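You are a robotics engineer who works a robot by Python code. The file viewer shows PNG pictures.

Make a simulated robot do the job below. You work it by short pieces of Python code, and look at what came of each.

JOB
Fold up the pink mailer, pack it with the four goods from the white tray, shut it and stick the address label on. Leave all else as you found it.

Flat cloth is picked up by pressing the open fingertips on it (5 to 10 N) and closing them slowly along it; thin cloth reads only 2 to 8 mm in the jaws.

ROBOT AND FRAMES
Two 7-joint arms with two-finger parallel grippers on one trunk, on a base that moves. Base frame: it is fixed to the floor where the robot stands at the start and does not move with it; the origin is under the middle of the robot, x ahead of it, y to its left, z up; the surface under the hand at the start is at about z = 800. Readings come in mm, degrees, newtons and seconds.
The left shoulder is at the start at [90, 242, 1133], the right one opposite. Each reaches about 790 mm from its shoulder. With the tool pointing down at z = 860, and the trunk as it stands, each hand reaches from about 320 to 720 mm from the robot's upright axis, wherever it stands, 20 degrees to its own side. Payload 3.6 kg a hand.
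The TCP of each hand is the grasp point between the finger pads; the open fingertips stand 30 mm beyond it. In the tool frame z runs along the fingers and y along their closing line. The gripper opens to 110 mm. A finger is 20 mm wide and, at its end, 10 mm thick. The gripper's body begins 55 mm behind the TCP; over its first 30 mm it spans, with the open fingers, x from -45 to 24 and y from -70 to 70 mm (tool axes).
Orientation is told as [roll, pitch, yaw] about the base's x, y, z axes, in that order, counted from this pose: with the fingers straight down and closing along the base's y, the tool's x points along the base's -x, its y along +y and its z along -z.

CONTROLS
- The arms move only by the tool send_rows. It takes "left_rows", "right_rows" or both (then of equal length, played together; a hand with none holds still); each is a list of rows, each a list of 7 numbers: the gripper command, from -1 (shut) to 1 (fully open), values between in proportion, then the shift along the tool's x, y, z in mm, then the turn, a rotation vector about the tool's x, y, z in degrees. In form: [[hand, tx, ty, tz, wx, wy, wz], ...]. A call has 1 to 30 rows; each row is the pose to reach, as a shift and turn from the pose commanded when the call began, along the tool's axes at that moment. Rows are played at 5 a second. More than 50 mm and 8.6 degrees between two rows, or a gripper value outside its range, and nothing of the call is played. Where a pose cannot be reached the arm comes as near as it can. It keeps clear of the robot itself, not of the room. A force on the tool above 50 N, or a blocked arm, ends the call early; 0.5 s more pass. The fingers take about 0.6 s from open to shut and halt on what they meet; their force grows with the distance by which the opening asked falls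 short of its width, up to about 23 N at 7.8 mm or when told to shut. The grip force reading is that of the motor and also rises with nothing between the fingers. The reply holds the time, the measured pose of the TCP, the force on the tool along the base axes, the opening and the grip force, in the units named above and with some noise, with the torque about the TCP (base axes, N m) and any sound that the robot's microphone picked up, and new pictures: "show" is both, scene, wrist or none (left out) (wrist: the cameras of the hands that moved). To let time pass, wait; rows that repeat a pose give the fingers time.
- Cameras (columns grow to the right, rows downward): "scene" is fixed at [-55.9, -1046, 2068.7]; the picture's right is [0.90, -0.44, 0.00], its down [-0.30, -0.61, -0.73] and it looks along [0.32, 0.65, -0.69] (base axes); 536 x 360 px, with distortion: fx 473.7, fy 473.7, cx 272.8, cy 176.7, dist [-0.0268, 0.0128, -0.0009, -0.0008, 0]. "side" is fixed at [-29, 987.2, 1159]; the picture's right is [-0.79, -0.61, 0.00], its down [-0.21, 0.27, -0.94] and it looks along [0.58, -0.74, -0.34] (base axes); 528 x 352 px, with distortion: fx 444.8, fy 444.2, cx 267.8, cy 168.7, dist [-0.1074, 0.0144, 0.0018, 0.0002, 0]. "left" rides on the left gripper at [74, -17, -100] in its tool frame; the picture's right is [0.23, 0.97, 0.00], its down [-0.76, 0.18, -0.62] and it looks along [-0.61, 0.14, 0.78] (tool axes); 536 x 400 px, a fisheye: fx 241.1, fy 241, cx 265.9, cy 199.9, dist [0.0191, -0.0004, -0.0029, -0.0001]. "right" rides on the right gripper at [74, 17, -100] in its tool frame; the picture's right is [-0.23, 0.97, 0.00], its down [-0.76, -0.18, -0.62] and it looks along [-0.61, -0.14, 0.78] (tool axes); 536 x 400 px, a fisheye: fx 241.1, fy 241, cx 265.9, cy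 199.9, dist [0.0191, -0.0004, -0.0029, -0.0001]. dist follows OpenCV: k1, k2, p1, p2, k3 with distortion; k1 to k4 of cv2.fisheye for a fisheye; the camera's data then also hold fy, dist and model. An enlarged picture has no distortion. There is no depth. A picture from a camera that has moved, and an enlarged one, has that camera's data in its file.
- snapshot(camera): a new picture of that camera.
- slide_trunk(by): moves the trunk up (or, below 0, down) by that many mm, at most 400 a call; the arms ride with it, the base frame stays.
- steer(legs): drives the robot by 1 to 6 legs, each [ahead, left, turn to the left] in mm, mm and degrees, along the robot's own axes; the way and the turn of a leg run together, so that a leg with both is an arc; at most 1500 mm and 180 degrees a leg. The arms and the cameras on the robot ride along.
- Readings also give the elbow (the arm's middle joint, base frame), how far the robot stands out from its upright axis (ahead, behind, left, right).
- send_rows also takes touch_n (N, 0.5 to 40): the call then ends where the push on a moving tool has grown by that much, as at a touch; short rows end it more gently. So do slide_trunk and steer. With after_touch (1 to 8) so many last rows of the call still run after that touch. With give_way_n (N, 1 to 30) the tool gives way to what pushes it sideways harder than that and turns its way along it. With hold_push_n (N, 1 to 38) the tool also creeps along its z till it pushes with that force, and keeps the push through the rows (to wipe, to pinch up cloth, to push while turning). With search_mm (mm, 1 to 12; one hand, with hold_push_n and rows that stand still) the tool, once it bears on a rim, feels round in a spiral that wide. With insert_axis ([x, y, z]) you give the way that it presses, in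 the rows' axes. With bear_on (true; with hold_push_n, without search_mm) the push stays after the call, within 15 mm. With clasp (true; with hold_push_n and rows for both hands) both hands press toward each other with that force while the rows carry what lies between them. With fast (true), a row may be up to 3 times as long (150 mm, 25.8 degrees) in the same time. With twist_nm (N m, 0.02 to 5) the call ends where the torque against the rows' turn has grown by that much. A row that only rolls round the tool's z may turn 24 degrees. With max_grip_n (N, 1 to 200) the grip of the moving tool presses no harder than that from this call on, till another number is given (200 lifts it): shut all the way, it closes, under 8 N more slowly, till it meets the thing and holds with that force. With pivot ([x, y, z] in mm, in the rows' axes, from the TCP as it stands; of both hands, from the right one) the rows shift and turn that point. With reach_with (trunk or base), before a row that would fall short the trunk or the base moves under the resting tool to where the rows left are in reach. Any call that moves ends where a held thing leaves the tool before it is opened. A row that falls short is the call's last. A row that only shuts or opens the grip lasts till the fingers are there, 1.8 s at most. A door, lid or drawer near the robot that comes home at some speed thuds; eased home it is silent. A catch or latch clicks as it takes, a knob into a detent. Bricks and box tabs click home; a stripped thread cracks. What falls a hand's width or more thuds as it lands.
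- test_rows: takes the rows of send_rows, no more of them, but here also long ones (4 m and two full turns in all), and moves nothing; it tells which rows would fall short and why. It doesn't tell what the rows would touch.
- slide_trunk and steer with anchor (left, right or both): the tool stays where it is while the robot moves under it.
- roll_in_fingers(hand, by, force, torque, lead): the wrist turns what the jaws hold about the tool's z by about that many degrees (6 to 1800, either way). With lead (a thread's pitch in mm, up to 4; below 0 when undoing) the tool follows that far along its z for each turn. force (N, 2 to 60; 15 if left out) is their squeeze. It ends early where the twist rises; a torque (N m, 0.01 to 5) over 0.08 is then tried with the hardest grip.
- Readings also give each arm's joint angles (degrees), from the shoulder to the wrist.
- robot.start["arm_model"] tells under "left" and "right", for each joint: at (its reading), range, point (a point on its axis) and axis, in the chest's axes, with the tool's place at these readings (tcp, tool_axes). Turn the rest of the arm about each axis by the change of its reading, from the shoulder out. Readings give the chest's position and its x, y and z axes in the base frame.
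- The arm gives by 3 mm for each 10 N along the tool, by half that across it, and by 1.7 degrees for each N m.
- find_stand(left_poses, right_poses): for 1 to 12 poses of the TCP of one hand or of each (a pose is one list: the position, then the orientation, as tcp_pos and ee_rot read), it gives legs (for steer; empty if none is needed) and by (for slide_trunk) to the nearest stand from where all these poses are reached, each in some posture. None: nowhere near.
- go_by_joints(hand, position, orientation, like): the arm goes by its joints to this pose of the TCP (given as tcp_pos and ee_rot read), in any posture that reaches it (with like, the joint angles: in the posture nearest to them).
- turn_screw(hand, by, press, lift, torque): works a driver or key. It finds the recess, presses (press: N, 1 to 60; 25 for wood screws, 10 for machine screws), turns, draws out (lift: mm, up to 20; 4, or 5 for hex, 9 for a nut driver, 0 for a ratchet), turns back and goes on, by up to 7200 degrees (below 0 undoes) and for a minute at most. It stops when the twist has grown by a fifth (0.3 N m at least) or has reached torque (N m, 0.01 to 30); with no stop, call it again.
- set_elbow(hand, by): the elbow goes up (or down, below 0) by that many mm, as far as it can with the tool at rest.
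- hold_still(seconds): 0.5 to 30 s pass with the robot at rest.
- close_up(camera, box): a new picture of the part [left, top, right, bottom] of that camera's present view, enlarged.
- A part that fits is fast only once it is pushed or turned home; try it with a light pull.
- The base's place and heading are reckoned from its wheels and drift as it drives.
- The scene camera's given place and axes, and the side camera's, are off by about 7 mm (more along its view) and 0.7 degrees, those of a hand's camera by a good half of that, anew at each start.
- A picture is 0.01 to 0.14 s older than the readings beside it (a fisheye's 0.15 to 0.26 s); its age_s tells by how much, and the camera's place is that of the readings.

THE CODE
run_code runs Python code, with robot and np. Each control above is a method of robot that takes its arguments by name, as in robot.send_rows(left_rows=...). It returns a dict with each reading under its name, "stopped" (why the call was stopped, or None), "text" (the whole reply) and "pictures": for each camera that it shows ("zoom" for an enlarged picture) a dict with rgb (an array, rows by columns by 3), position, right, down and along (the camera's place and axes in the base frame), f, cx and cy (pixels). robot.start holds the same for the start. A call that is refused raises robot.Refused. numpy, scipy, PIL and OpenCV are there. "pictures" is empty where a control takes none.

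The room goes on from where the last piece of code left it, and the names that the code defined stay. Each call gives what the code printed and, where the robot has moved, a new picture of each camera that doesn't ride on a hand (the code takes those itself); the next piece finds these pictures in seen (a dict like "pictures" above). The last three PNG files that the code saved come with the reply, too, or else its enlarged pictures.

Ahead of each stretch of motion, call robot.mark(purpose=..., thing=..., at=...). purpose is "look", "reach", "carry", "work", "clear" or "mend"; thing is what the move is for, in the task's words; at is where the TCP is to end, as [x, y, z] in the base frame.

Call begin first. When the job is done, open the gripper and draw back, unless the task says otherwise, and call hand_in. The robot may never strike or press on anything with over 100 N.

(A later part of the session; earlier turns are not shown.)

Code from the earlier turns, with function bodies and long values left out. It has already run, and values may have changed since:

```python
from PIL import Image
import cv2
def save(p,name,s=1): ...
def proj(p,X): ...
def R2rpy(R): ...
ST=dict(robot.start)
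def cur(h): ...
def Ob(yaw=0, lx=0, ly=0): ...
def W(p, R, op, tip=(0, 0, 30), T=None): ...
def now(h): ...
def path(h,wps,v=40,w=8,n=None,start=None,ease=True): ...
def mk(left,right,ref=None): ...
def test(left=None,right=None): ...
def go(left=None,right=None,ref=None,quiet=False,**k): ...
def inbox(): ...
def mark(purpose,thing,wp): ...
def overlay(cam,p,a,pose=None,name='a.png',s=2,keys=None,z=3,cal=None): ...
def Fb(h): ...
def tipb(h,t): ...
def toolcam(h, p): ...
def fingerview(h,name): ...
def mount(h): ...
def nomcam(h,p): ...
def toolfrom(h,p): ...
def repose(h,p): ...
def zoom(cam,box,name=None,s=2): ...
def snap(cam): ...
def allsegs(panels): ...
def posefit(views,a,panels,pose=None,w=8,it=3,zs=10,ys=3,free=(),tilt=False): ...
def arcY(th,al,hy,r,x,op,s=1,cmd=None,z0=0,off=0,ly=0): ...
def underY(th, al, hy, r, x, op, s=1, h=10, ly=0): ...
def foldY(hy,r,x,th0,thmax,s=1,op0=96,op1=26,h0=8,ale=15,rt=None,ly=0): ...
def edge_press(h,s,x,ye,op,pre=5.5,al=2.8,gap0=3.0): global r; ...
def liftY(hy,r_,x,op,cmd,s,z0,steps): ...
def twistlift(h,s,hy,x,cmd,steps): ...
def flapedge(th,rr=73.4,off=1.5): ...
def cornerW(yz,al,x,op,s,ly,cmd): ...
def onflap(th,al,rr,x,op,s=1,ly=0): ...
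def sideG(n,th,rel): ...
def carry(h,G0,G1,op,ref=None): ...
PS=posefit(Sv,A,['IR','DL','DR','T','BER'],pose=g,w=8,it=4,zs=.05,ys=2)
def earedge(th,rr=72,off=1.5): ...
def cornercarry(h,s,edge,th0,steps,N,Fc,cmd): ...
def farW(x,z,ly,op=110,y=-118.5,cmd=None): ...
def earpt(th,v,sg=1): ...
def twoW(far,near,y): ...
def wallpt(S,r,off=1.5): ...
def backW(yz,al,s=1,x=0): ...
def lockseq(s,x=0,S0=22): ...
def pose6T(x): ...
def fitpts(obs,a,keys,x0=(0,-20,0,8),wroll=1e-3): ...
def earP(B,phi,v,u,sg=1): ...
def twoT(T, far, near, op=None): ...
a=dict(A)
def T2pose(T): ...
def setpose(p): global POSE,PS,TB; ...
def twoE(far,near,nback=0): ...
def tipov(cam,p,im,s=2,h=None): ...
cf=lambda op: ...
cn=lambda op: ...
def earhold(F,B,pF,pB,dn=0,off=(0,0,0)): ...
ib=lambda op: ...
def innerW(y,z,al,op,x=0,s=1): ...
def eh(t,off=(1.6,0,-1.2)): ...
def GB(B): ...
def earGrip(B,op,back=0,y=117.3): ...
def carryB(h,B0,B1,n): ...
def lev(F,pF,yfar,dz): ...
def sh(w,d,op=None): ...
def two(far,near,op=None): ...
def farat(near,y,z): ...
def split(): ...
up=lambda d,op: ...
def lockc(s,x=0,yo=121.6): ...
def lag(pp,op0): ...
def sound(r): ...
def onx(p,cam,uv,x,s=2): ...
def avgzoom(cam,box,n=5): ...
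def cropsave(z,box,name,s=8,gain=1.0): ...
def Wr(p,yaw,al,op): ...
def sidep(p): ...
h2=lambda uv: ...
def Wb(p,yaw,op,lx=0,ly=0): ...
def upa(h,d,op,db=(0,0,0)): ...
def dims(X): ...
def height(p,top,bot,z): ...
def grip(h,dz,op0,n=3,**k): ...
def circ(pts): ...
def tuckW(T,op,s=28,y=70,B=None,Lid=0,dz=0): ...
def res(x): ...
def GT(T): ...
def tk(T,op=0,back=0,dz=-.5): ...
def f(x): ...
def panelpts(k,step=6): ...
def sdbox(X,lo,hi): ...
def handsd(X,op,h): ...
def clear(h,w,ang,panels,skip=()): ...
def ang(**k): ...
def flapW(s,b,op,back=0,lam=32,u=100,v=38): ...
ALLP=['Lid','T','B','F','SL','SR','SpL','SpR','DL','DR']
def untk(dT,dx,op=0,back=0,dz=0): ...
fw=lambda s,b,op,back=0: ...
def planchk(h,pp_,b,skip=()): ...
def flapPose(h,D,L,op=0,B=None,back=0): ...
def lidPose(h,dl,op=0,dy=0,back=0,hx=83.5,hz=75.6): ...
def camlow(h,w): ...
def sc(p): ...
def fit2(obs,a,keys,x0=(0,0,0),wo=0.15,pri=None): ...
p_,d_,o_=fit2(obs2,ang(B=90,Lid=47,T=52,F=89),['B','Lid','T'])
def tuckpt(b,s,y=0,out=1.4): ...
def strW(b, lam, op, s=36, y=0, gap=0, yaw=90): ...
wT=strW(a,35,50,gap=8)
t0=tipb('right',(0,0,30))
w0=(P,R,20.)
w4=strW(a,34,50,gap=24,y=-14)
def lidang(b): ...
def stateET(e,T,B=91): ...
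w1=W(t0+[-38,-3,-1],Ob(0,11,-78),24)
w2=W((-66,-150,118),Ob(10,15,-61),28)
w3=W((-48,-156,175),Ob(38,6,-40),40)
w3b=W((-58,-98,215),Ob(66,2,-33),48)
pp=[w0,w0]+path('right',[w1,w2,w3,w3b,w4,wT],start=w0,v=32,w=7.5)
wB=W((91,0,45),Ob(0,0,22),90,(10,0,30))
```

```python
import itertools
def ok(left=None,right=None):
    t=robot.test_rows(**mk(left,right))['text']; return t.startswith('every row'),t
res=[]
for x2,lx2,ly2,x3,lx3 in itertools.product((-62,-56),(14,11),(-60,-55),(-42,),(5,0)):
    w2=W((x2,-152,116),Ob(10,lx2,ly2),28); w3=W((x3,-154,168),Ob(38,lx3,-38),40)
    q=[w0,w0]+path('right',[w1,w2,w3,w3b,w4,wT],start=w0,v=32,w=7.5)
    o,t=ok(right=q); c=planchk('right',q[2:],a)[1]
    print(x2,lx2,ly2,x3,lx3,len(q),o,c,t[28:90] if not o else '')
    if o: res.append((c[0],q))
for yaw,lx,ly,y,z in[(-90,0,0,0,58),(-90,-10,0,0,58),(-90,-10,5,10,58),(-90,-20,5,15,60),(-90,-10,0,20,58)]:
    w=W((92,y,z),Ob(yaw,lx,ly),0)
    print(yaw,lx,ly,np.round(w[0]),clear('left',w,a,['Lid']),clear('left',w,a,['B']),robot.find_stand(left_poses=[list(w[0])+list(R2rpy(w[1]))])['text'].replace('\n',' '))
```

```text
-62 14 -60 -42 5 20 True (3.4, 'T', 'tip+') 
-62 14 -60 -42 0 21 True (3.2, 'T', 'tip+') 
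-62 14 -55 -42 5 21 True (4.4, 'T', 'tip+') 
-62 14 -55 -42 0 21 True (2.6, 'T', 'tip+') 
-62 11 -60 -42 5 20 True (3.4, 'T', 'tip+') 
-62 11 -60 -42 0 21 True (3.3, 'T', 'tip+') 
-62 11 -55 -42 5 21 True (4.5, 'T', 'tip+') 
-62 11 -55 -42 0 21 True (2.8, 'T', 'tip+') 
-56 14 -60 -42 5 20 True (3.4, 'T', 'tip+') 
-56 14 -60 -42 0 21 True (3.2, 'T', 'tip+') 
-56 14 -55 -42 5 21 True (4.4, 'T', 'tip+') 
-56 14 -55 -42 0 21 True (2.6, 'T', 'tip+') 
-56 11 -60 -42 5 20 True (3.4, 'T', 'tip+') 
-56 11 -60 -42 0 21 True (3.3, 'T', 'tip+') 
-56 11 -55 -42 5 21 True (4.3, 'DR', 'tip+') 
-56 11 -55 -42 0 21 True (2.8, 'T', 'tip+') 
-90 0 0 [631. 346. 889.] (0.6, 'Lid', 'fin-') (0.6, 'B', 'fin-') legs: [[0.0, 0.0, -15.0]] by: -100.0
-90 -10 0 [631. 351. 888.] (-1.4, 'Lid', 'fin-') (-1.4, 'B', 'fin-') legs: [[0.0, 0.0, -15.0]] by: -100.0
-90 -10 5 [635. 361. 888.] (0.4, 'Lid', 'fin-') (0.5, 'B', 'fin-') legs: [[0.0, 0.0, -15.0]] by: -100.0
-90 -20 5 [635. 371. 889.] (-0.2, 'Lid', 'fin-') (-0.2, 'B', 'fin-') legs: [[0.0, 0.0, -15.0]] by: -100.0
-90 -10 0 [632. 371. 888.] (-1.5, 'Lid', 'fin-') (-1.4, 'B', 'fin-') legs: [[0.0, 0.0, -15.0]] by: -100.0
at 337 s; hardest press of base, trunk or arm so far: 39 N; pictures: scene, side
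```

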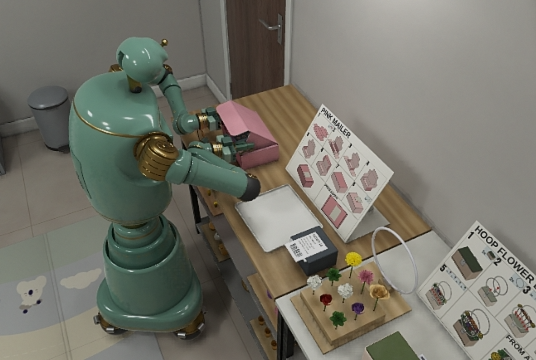

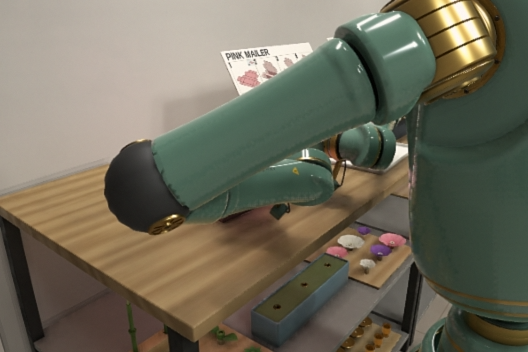

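```python
YP=35
w2=W((-62,-152,116),Ob(10,12,-57),28); w3=W((-40,-160,180),Ob(38,4,-36),40); w3b=W((-56,-100,222),Ob(66,0,-32),48)
w4=strW(a,34,50,gap=28,y=YP-25); wT=strW(a,35,50,gap=8,y=YP)
pp=[w0,w0]+path('right',[w1,w2,w3,w3b,w4,wT],start=w0,v=36,w=7.5)
print(len(pp),planchk('right',pp[2:],a)); test(right=pp)
Pl,Rl=cur('left'); tl=tipb('left',(0,0,30))
l0=(Pl,Rl,20.); l1=W(tl+[-42,2,-1],Ob(0,-11,-78),24); l2=W((-62,155,116),Ob(-10,-14,-57),24); l3=W((60,175,110),Ob(-55,-15,-20),10); l4=W((112,130,80),Ob(-85,-12,0),0)
for y,lx,ly in[(55,-10,0),(55,-15,4),(65,-10,3),(45,-10,0)]:
    l5=W((102,y,58),Ob(-90,lx,ly),0); l6=W((92,y,58),Ob(-90,lx,ly),0)
    ql=[l0,l0]+path('left',[l1,l2,l3,l4,l5,l6],start=l0,v=36,w=7.5)
    print(y,lx,ly,len(ql),planchk('left',ql[2:],a),ok(left=ql)[1][:200])
print({k:v for k,v in ST.items() if 'stand' in k or 'out' in k or 'chest' in k})
```

```text
21 (0, (6.5, 'DR', 'tip-'), [6.5, 9.0, 9.0, 7.1, 12.3, 20.0, 20.3, 18.4, 18.1, 23.6, 16.4, 15.4, 21.1, 31.3, 32.5, 30.6, 28.9, 19.0, 8.4])
TEST every row is in reach
55 -10 0 22 (19, (-1.4, 'Lid', 'fin-'), [7.1, 8.1, 6.7, 6.8, 15.7, 23.9, 26.0, 21.1, 20.0, 23.0, 23.6, 30.6, 36.6, 34.8, 23.9, 18.8, 22.4, 16.7, 9.0, -1.4]) left hand would fall short: row 7 (row 7: joint 4 at its end (1 is at the shoulder); short by 18.0 mm and 7.0 degrees; another posture of the arm reaches the last pose; with reach_with the robot looks
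55 -15 4 22 (19, (-0.8, 'B', 'fin-'), [7.1, 8.1, 6.8, 6.8, 15.4, 23.9, 26.0, 21.2, 19.9, 22.9, 23.6, 30.1, 36.6, 35.4, 24.4, 18.8, 23.0, 16.4, 10.1, -0.8]) left hand would fall short: row 7 (row 7: joint 4 at its end (1 is at the shoulder); short by 18.0 mm and 7.0 degrees; another posture of the arm reaches the last pose; with reach_with the robot looks
65 -10 3 22 (19, (-0.4, 'Lid', 'fin-'), [6.9, 8.1, 7.1, 6.6, 14.8, 24.0, 26.1, 21.5, 19.7, 22.5, 23.7, 28.7, 36.7, 36.9, 26.1, 19.0, 21.8, 15.4, 10.1, -0.4]) left hand would fall short: row 7 (row 7: joint 4 at its end (1 is at the shoulder); short by 17.0 mm and 7.0 degrees; another posture of the arm reaches the last pose; with reach_with the robot looks
45 -10 0 22 (19, (-1.4, 'Lid', 'fin-'), [7.2, 8.2, 6.3, 7.1, 16.5, 23.9, 25.6, 20.7, 20.3, 23.5, 23.8, 32.5, 36.6, 32.6, 22.0, 19.1, 20.5, 15.8, 8.9, -1.4]) left hand would fall short: row 7 (row 7: joint 4 at its end (1 is at the shoulder); short by 18.0 mm and 7.0 degrees; another posture of the arm reaches the last pose; with reach_with the robot looks
{'stands out': [524.0, 270.0, 515.0, 368.0], 'chest position': [96.4, 295.2, 1137.8], 'chest axes': [[0.9762, -0.0023, -0.2167], [0.0023, 1.0, -0.0001], [0.2167, -0.0004, 0.9762]], "left joints allow a turn about the tool's z of": [360.0, -140.0], "right joints allow a turn about the tool's z of": [90.0, -360.0], 'left hand out of reach, approached as far as the arm can': 'row 7 (row 7: the arm is stretched; short by 11.0 mm and 2.0 degrees)'}
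at 337 s; hardest press of base, trunk or arm so far: 39 N; pictures: scene, side
```

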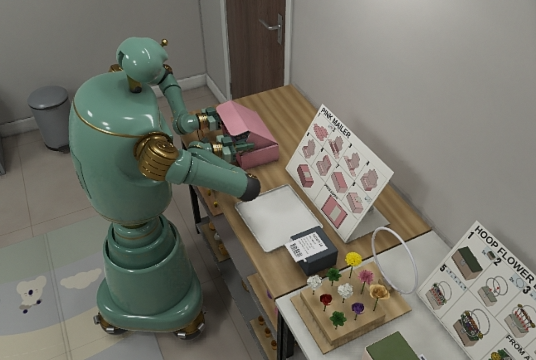

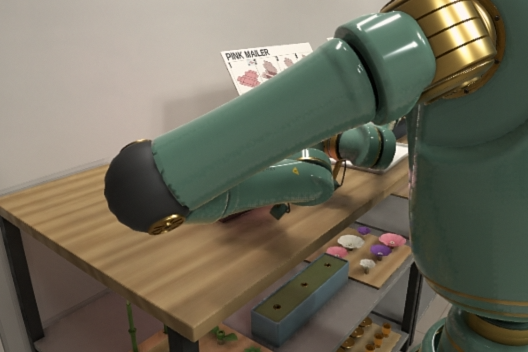

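```python
mark('reach','tuck of the pink mailer',pp[-1])
r=go(right=pp)
print(Fb('left'),Fb('right'))
pr=snap('right'); im=overlay('right',pr,a,name=None,s=2,z=0,keys=['F','SR','SL','Lid','T']); tipov('right',pr,im); Image.fromarray(im).save('b.png')
z=zoom('scene',[205,92,295,182],None); zs=sc(z); zs['position']=zs['position']+o_
overlay('scene',zs,a,name='a.png',s=2,z=1.5,keys=['F','SR','B','Lid','T','DR'])
```

```text
l [494.7 459.7 910.8] [-41.1 -84.4  39.9] F [0.1 0.2 0.8] T [0.07, 0.11, -0.02] op 2.1 23.2 q [  70   46 -106  134   -2 -114  142]
r [ 468.1  391.2 1021.5] [-35.4   0.1  87.1] F [ 0.7 -0.4  0.3] T [0.01, 0.0, -0.01] op 49.3 0.0 q [ 120   -6  -96  102  109 -112   58]
clock: 342.1 |right joints allow a turn about the tool's z of: [140.0, -240.0] |hardest press of base, trunk or arm so far: 39 N |stops so far: 1, the hardest at 52 N
  tips in box: ('l', array([-20.3, 107.1, 107.9])) ('r', array([-55.8,  36.5, 196.3]))
[0.1 0.2 0.8] [ 0.7 -0.4  0.3]
at 342 s; hardest press of base, trunk or arm so far: 39 N; pictures: scene, side, b.png, a.png
```

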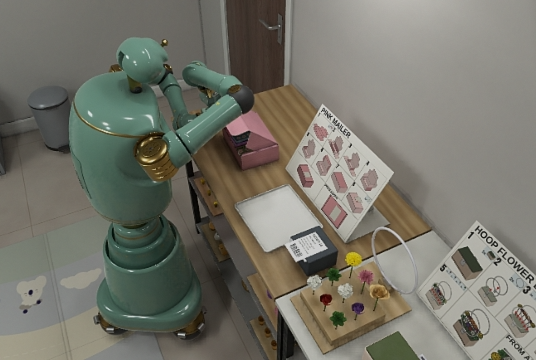

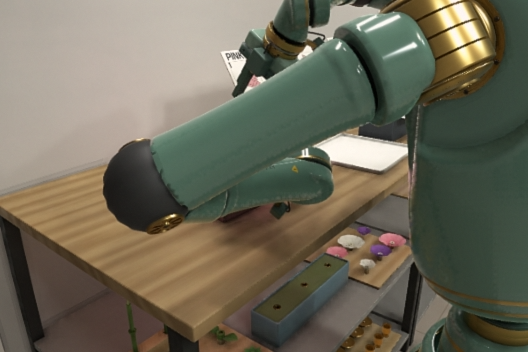

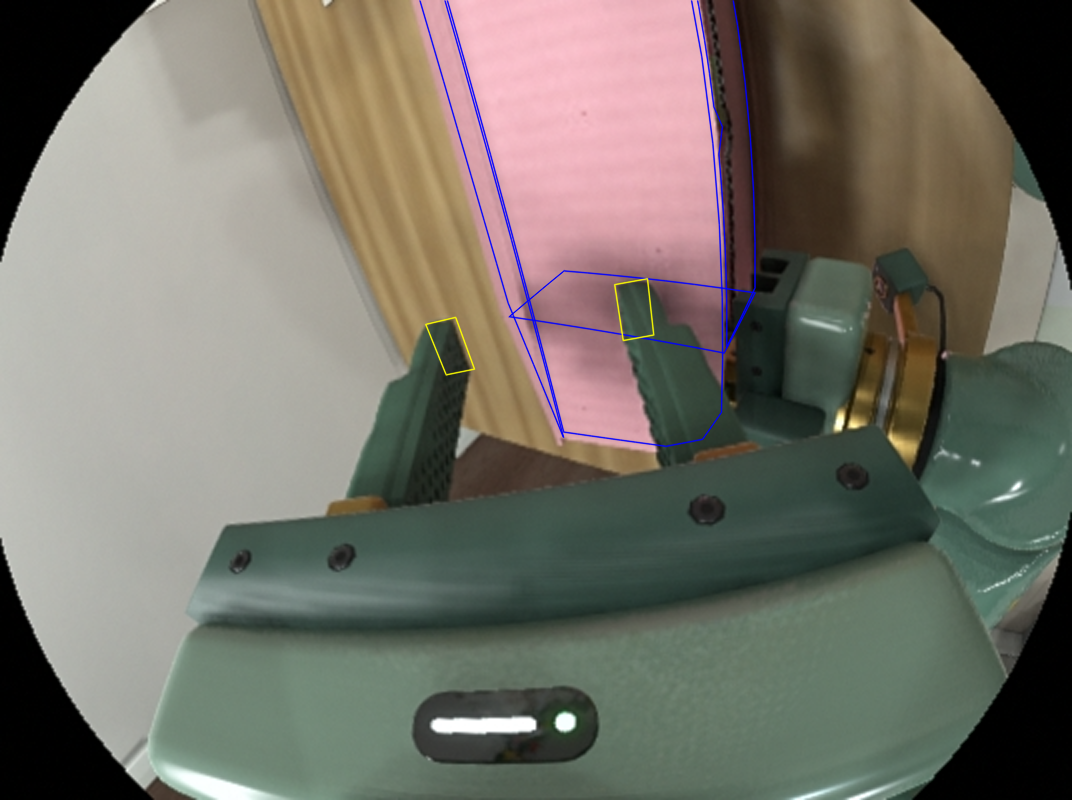

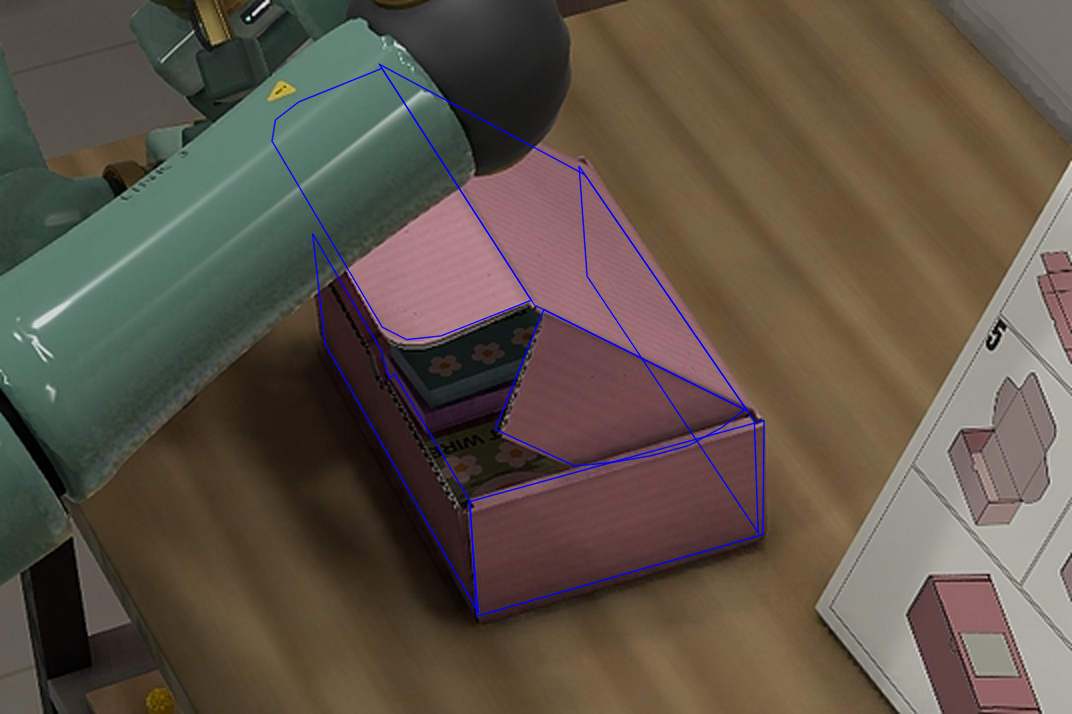

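```python
a['F']=85
Pl,Rl=cur('left'); tl=tipb('left',(0,0,30))
l0=(Pl,Rl,20.); l1=W(tl+[-43,2,-1],Ob(0,-9,-79),24)
best=[]
for x2,lx2,ly2 in itertools.product((-62,-55),(-4,-8),(-70,-62)):
    l2=W((x2,150,112),Ob(-4,lx2,ly2),24); l3=W((30,175,112),Ob(-40,-10,-35),12); l4=W((112,140,85),Ob(-80,-12,-4),0)
    l5=W((103,55,60),Ob(-90,-12,3),0)
    ql=[l0,l0]+path('left',[l1,l2,l3,l4,l5],start=l0,v=36,w=7.5)
    o,t=ok(left=ql); c=planchk('left',ql[2:],a)
    print(x2,lx2,ly2,len(ql),c[1],c[2],o,'' if o else t[26:110])
    if o: best.append((c[1][0],ql))
```

```text
-62 -4 -70 21 (2.5, 'T', 'body') [8.2, 9.5, 4.9, 18.9, 18.1, 7.2, 2.5, 4.5, 10.3, 15.0, 11.7, 14.1, 20.3, 24.2, 21.9, 26.9, 17.4, 12.7, 10.1] False : row 6 (row 6: joint 4 at its end (1 is at the shoulder); short by 9.0 mm and 3.0 d
-62 -4 -62 22 (2.6, 'T', 'body') [8.2, 9.4, 3.8, 7.5, 18.7, 13.7, 4.7, 2.6, 5.6, 11.7, 13.1, 11.9, 15.3, 21.8, 23.3, 22.1, 26.0, 17.0, 12.6, 10.1] False : row 6, 7 (row 6: joint 4 at its end (1 is at the shoulder); short by 9.0 mm and 4.
-62 -8 -70 21 (5.8, 'T', 'body') [8.2, 9.4, 6.0, 19.5, 20.7, 9.4, 5.8, 7.5, 12.2, 13.9, 11.8, 14.7, 21.1, 23.7, 22.0, 26.7, 17.2, 12.7, 10.1] True 
-62 -8 -62 21 (4.4, 'DL', 'tip-') [8.2, 9.5, 4.4, 11.2, 20.0, 14.6, 7.2, 6.1, 10.4, 15.2, 11.7, 14.0, 20.2, 24.3, 21.8, 26.9, 17.4, 12.8, 10.1] False : row 6, 7 (row 6: joint 4 at its end (1 is at the shoulder); short by 13.0 mm and 5
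-55 -4 -70 21 (1.1, 'T', 'body') [8.2, 9.5, 1.3, 19.0, 13.2, 3.3, 1.1, 4.4, 10.3, 15.0, 11.7, 14.1, 20.3, 24.2, 21.9, 26.9, 17.4, 12.7, 10.1] True 
-55 -4 -62 22 (1.4, 'T', 'body') [8.2, 9.4, 1.9, 5.3, 18.6, 9.2, 1.7, 1.4, 5.5, 11.7, 13.1, 11.9, 15.3, 21.8, 23.3, 22.1, 26.0, 17.0, 12.6, 10.1] False : row 6, 7 (row 6: joint 4 at its end (1 is at the shoulder); short by 5.0 mm and 2.
-55 -8 -70 21 (2.5, 'DL', 'tip-') [8.2, 9.4, 2.5, 19.6, 16.5, 6.2, 4.4, 7.4, 12.2, 13.9, 11.8, 14.7, 21.1, 23.7, 22.0, 26.7, 17.2, 12.7, 10.1] True 
-55 -8 -62 21 (2.1, 'DL', 'tip-') [8.2, 9.5, 2.1, 9.2, 20.1, 10.6, 5.6, 5.8, 10.3, 15.2, 11.7, 14.0, 20.2, 24.3, 21.8, 26.9, 17.4, 12.8, 10.1] False : row 6 (row 6: joint 4 at its end (1 is at the shoulder); short by 6.0 mm and 2.0 d
at 342 s; hardest press of base, trunk or arm so far: 39 N; pictures: scene, side
```

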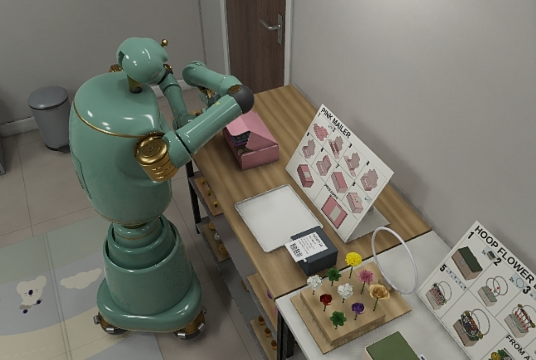

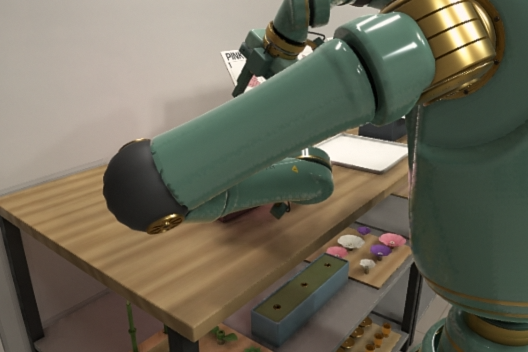

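```python
l2=W((-62,162,110),Ob(-4,-8,-71),24); l3=W((30,188,112),Ob(-40,-10,-35),12); l4=W((116,145,85),Ob(-80,-12,-4),0)
l5=W((103,55,60),Ob(-90,-12,3),0)
ql=[l0,l0]+path('left',[l1,l2,l3,l4,l5],start=l0,v=36,w=7.5)
o,t=ok(left=ql); c=planchk('left',ql[2:],a); print(o,t,c,min(camlow('left',w) for w in ql))
if o and c[1][0]>4:
    mark('reach','back wall of the pink mailer',ql[-1])
    r=go(left=ql)
    pr=snap('right'); im=overlay('right',pr,a,name=None,s=2,z=0,keys=['F','SR','SL','Lid','T']); tipov('right',pr,im); Image.fromarray(im).save('b.png')
    pl=snap('left'); im=overlay('left',pl,a,name=None,s=2,z=0,keys=['B','SL','Lid','DL']); tipov('left',pl,im); Image.fromarray(im).save('a.png')
    zd=zoom('side',[140,70,340,240],None); overlay('side',zd,a,pose=PS,name='c.png',s=2,z=0,keys=['F','SL','B','Lid','T','DL'])
```

```text
True every row is in reach (2, (5.7, 'DL', 'tip-'), [8.1, 9.3, 5.7, 30.8, 32.0, 21.6, 18.2, 17.7, 22.4, 27.2, 24.1, 23.1, 25.1, 30.0, 28.4, 28.4, 28.0, 17.5, 13.1, 10.1]) 821.0955857333979
l [647.8 404.5 890.3] [ -3.1 -12.1 -92.2] F [ 0.3 -0.4  0. ] T [0.02, -0.04, -0.05] op 0.1 16.3 q [ 106   16 -112   58  141  -84  -33]
r [ 467.6  391.  1021.3] [-35.4   0.1  87.1] F [-0.1  0.4 -0.2] T [0.04, 0.03, -0.03] op 49.3 0.0 q [ 120   -6  -96  102  109 -112   58]
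clock: 347.7 |left joints allow a turn about the tool's z of: [140.0, -220.0] |hardest press of base, trunk or arm so far: 39 N |stops so far: 1, the hardest at 52 N
  tips in box: ('l', array([104.1,  52.8,  60.3])) ('r', array([-56.3,  36.3, 196.1]))
at 348 s; hardest press of base, trunk or arm so far: 39 N; pictures: scene, side, b.png, a.png, c.png
```

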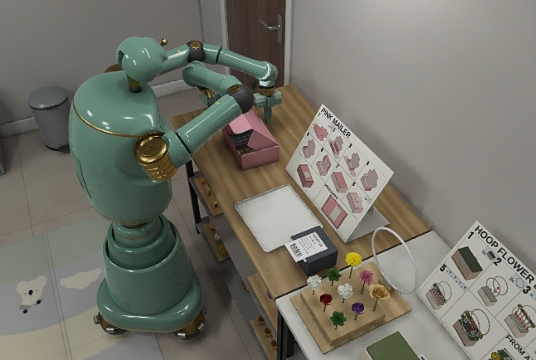

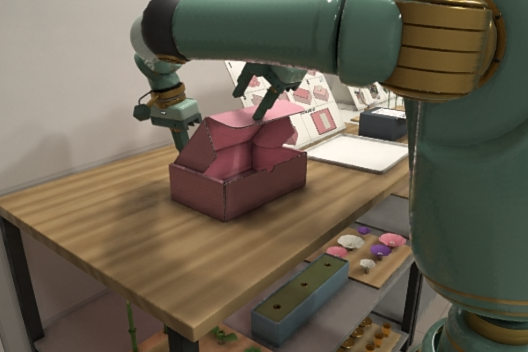

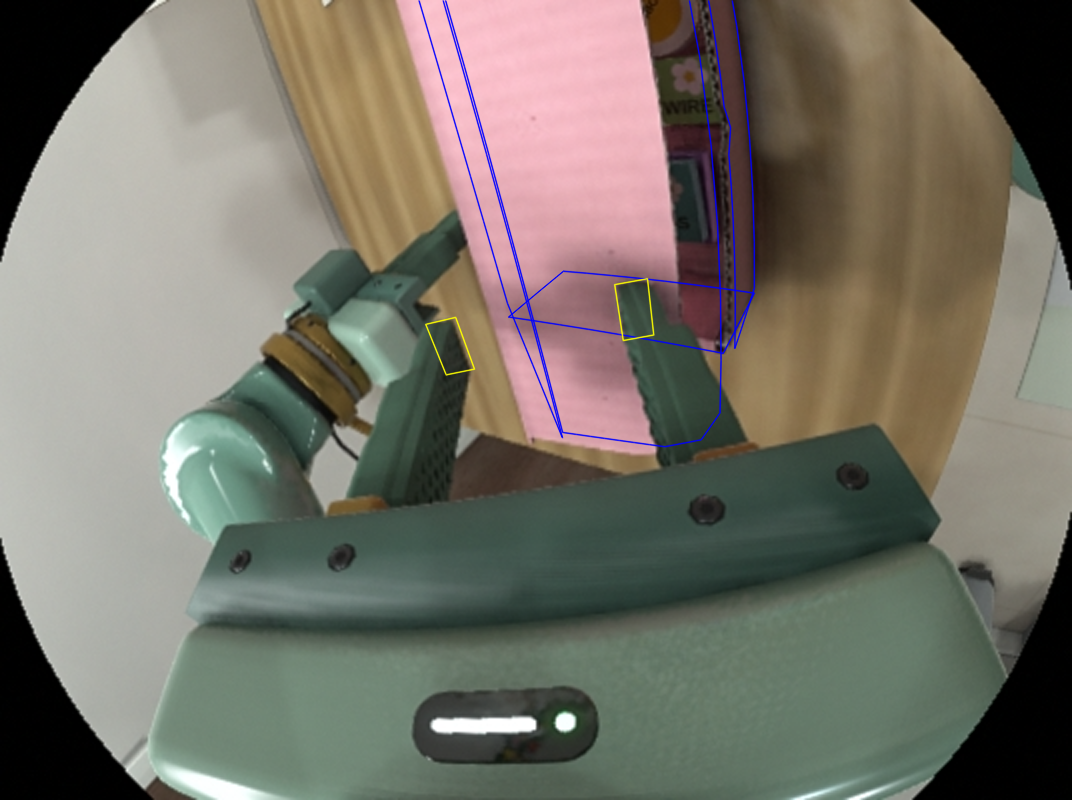

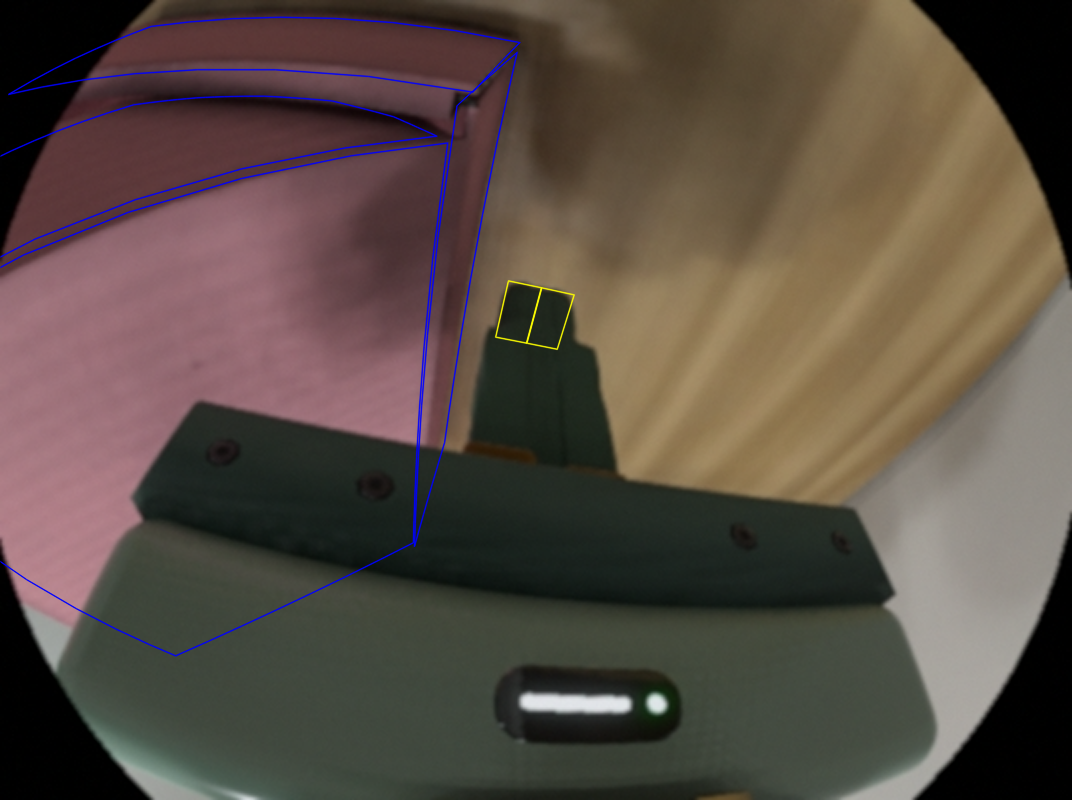

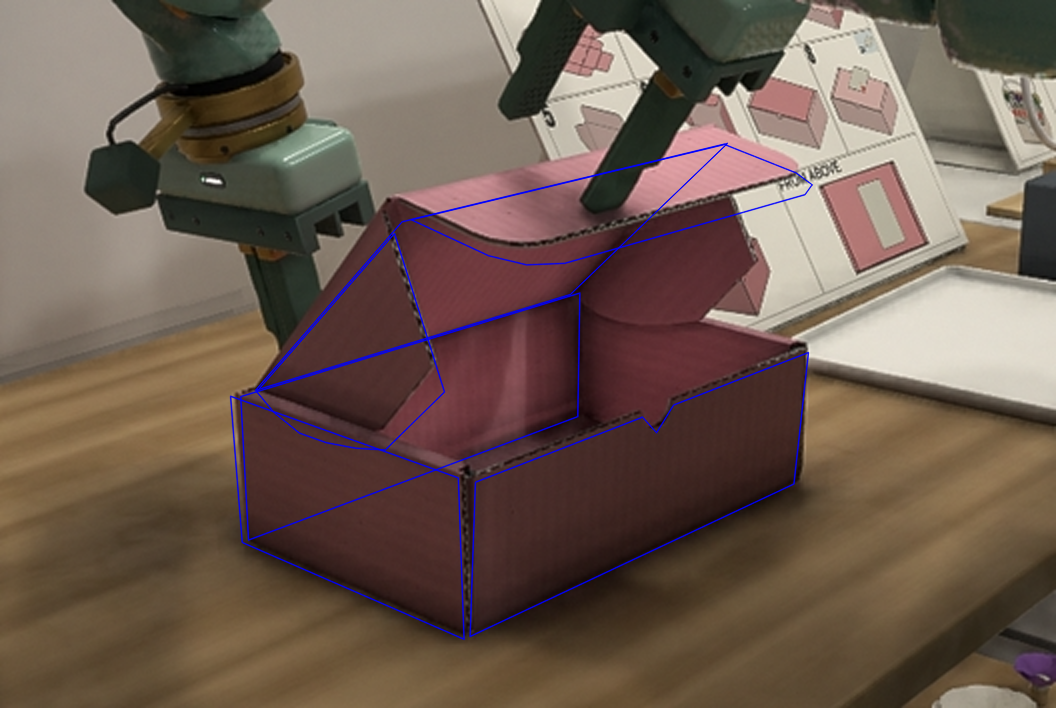

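```python
obs=[('side',zd,2,'Lid',(299,108.5,0),(388,199)),('side',zd,2,'Lid',(299,-108.5,0),(708,127)),('side',zd,2,'SL',(77.6,195.5,0),(238,395)),('side',zd,2,'SL',(-77.6,195.5,0),(463,468)),
('side',zd,2,'SL',(-77.6,119,0),(465,637)),('side',zd,2,'SL',(77.6,119,0),(245,541)),('side',zd,2,'SR',(-77.6,-195.5,0),(803,344)),('side',zd,2,'SR',(-77.6,-119,0),(800,478)),('side',zd,2,'F',(-139,0,0),(657,424)),
('side',zd,2,'T',(367,82,1.5),(545,243)),
('left',pl,2,'SL',(73.4,197,0),(455,100)),('left',pl,2,'Lid',(150.5,108.5,0),(462,139)),('left',pl,2,'SL',(77.6,119,0),(519,44)),
('right',pr,2,'Lid',(299,108.5,0),(530,441)),('right',pr,2,'F',(-150,116.8,1.5),(720,350))]
p_,d_,_=fit2(obs,ang(B=90,Lid=42,T=54,F=87),['B','Lid','T','F']); print(p_)
setpose(p_); a.update(d_); print(lidang(a)); inbox()
im=overlay('right',pr,a,name=None,s=2,z=0,keys=['F','SR','SL','Lid','T']); tipov('right',pr,im); Image.fromarray(im).save('b.png')
im=overlay('left',pl,a,name=None,s=2,z=0,keys=['B','SL','Lid','DL']); tipov('left',pl,im); Image.fromarray(im).save('a.png')
im=overlay('side',zd,a,pose=PS,name=None,s=2,z=0,keys=['F','SL','B','Lid','T','DL'])
q=sidep(zd)
for h in('left','right'):
    P,R=cur(h); op=ST[h+'_opening']
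    for sg in(1,-1):
        X=np.array([P+R@np.array([x,sg*(op/2+y),30]) for x,y in[(10,0),(10,10),(-10,10),(-10,0),(10,0)]]); uv=(proj(q,X)+.5)*2-.5
        cv2.polylines(im,[np.round(uv*16).astype(np.int32)],False,(255,255,0),1,cv2.LINE_AA,4)
Image.fromarray(im).save('c.png')
print(clear('right',now('right'),a,['T']),clear('left',now('left'),a,['Lid']),clear('left',now('left'),a,['B']))
```

```text
[ 0.2 -1.4  0.2 -0.  -0.  -0. ] {'B': 89.3, 'Lid': 44.2, 'T': 56.6, 'F': 89.3} res [1.1 1.9 3.  2.3 0.8 0.5 1.3 1.3 3.6 0.6 1.8 2.5 0.5 0.7 3.8]
[539.4 349.5  -2.8 800.7]
46.53143785061456
  tips in box: ('l', array([104. ,  53.9,  60.3])) ('r', array([-56.4,  37.9, 196.1]))
(1.2, 'T', 'tip+') (7.7, 'Lid', 'fin-') (7.7, 'B', 'fin-')
at 348 s; hardest press of base, trunk or arm so far: 39 N; pictures: b.png, a.png, c.png
```

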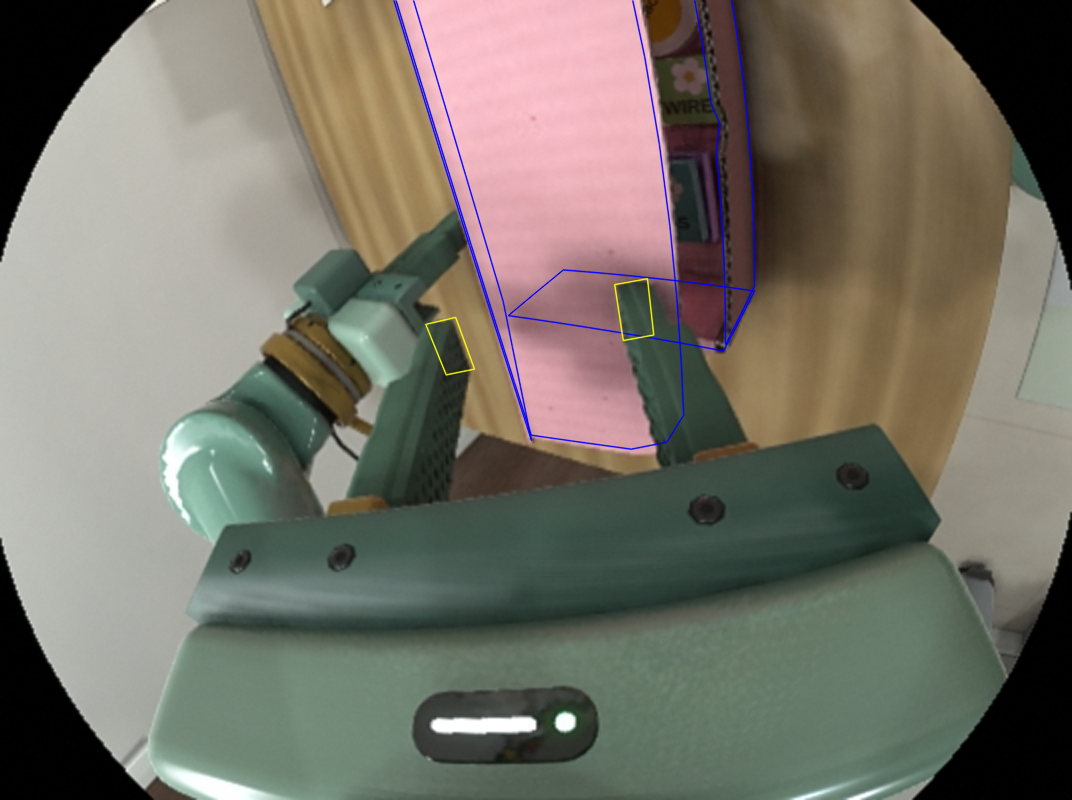

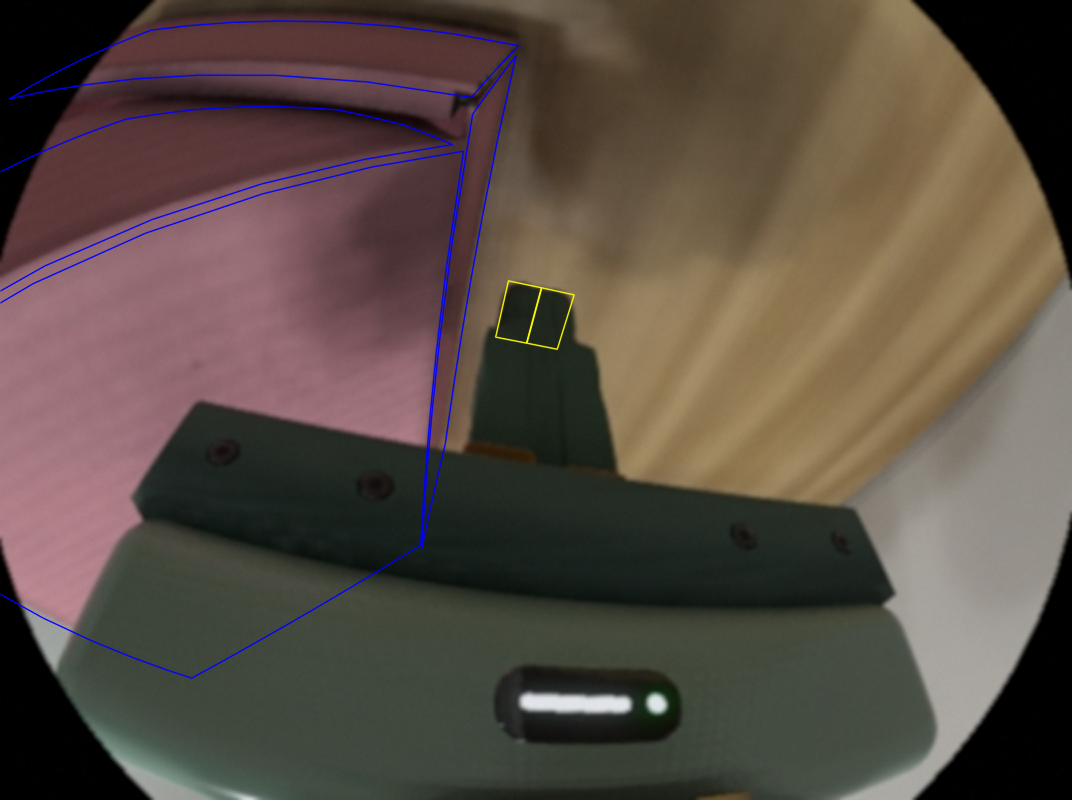

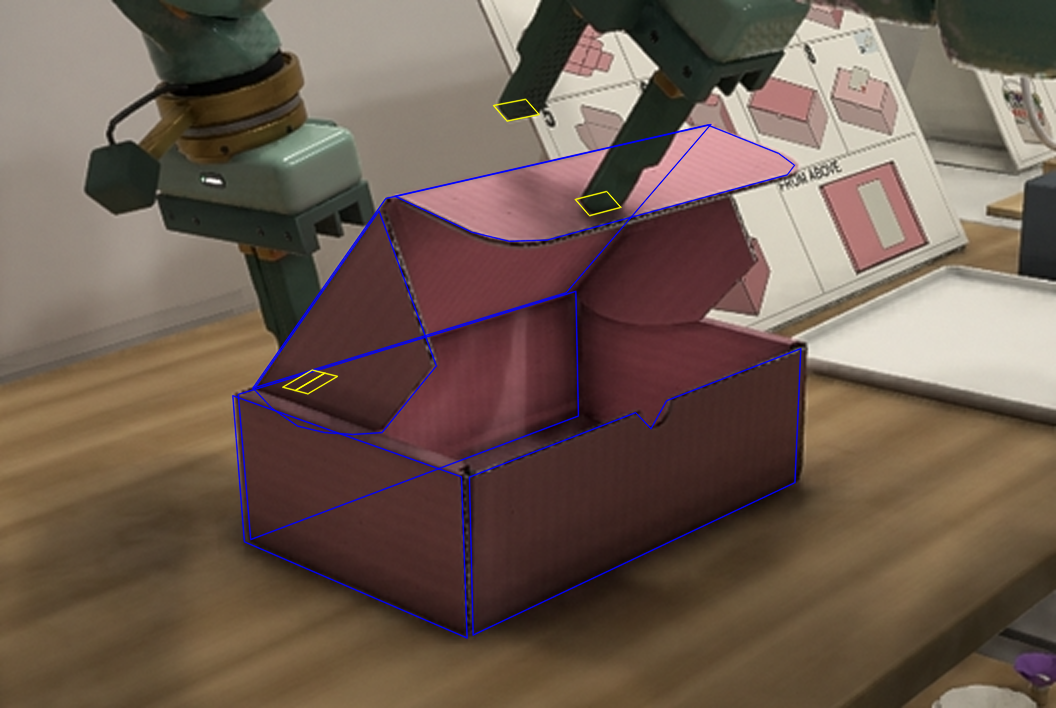

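```python
SS=40
def stateET(e,T,B=90): return ang(B=B,Lid=180-B-e,T=T)
from scipy.interpolate import PchipInterpolator as PCH
kn=np.array([[0,46.5,56.6],[1,44,69],[2,40,86],[3,35.5,102],[4,31,110]])
fe=PCH(kn[:,0],kn[:,1]); ft=PCH(kn[:,0],kn[:,2])
us=np.linspace(0,4,14)[1:]
pr_=[strW(a,35,50,s=SS+2,y=37,gap=1.5)]+[strW(stateET(fe(u),ft(u)),35,50,s=SS,y=37) for u in us]
bs=[a]+[stateET(fe(u),ft(u)) for u in us]
lB=W((89.5,54,62),Ob(-90,-12,3),0)
pl_=[now('left')]+path('left',[lB],n=5); pl_+= [pl_[-1]]*(len(pr_)-len(pl_))
for l,r_,b in zip(pl_,pr_,bs): print(round(lidang(b),1),round(float(b['T'])),np.round(tuckpt(b,68,0,0))[[0,2]],clear('left',l,b,['Lid'],skip=[('Lid','tip'),('Lid','fin')]),clear('right',r_,b,['Lid']))
o,t=ok(pl_,pr_); print(t)
if o:
    mark('work','tuck and lid of the pink mailer',pr_[-1])
    r=go(pl_,pr_); print(Fb('left'),Fb('right'))
    a.update(B=90,Lid=59,T=110)
    pr=snap('right'); im=overlay('right',pr,a,name=None,s=2,z=0,keys=['F','SL','Lid','T']); tipov('right',pr,im); Image.fromarray(im).save('b.png')
    zd=zoom('side',[140,70,340,240],None); overlay('side',zd,a,pose=PS,name='c.png',s=2,z=0,keys=['F','SL','Lid','T','DL']); save(zd,'a.png',2)
```

```text
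46.5 57 [-92. 172.] (16.0, 'Lid', 'body') (26.9, 'Lid', 'tip-')
45.9 60 [-93. 166.] (16.4, 'Lid', 'body') (22.3, 'Lid', 'tip-')
45.1 64 [-93. 159.] (14.9, 'Lid', 'body') (18.5, 'Lid', 'tip-')
44.2 68 [-93. 152.] (14.0, 'Lid', 'body') (14.5, 'Lid', 'tip-')
43.2 73 [-91. 144.] (13.2, 'Lid', 'body') (10.7, 'Lid', 'tip-')
42.0 78 [-89. 135.] (13.8, 'Lid', 'body') (8.5, 'Lid', 'tip-')
40.7 83 [-87. 127.] (15.8, 'Lid', 'body') (7.6, 'Lid', 'tip-')
39.3 89 [-83. 119.] (17.7, 'Lid', 'body') (6.7, 'Lid', 'tip-')
38.0 94 [-79. 111.] (19.7, 'Lid', 'body') (6.3, 'Lid', 'tip-')
36.5 99 [-75. 104.] (21.8, 'Lid', 'body') (6.4, 'Lid', 'tip-')
35.2 103 [-71.  99.] (23.8, 'Lid', 'body') (6.5, 'Lid', 'tip-')
33.8 106 [-68.  94.] (25.9, 'Lid', 'body') (6.3, 'Lid', 'tip-')
32.4 108 [-66.  90.] (27.8, 'Lid', 'body') (6.5, 'Lid', 'tip-')
31.0 110 [-64.  86.] (29.6, 'Lid', 'body') (6.3, 'Lid', 'tip-')
every row is in reach
l [641.9 408.8 893.1] [ -0.3 -11.5 -92.1] F [ 2.6  1.7 -0.6] T [-0.02, -0.04, -0.04] op 0.1 16.5 q [ 109   20 -112   65  136  -80  -30]
r [470.1 388.8 963.1] [-36.2   0.2  87.2] F [-1.8 -1.   1.8] T [0.0, 0.06, -0.01] op 46.3 1.4 q [ 114   -7 -101  104  100 -111   61]
clock: 351.0 |left joints allow a turn about the tool's z of: [150.0, -220.0] |right joints allow a turn about the tool's z of: [120.0, -230.0] |hardest press of base, trunk or arm so far: 39 N |stops so far: 2, the hardest at 52 N |stopped in row 14 (right hand): the force on the tool passed its limit at 52 N (the readings are from after the stop); the commanded pose is now the measured one
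  tips in box: ('l', array([99.4, 58.2, 63. ])) ('r', array([-53.4,  35.8, 138.2]))
[ 2.5  1.8 -0.6] [-1.7 -1.1  1.8]
at 351 s; hardest force stop 52 N; hardest press of base, trunk or arm so far: 39 N; pictures: scene, side, b.png, c.png, a.png
```

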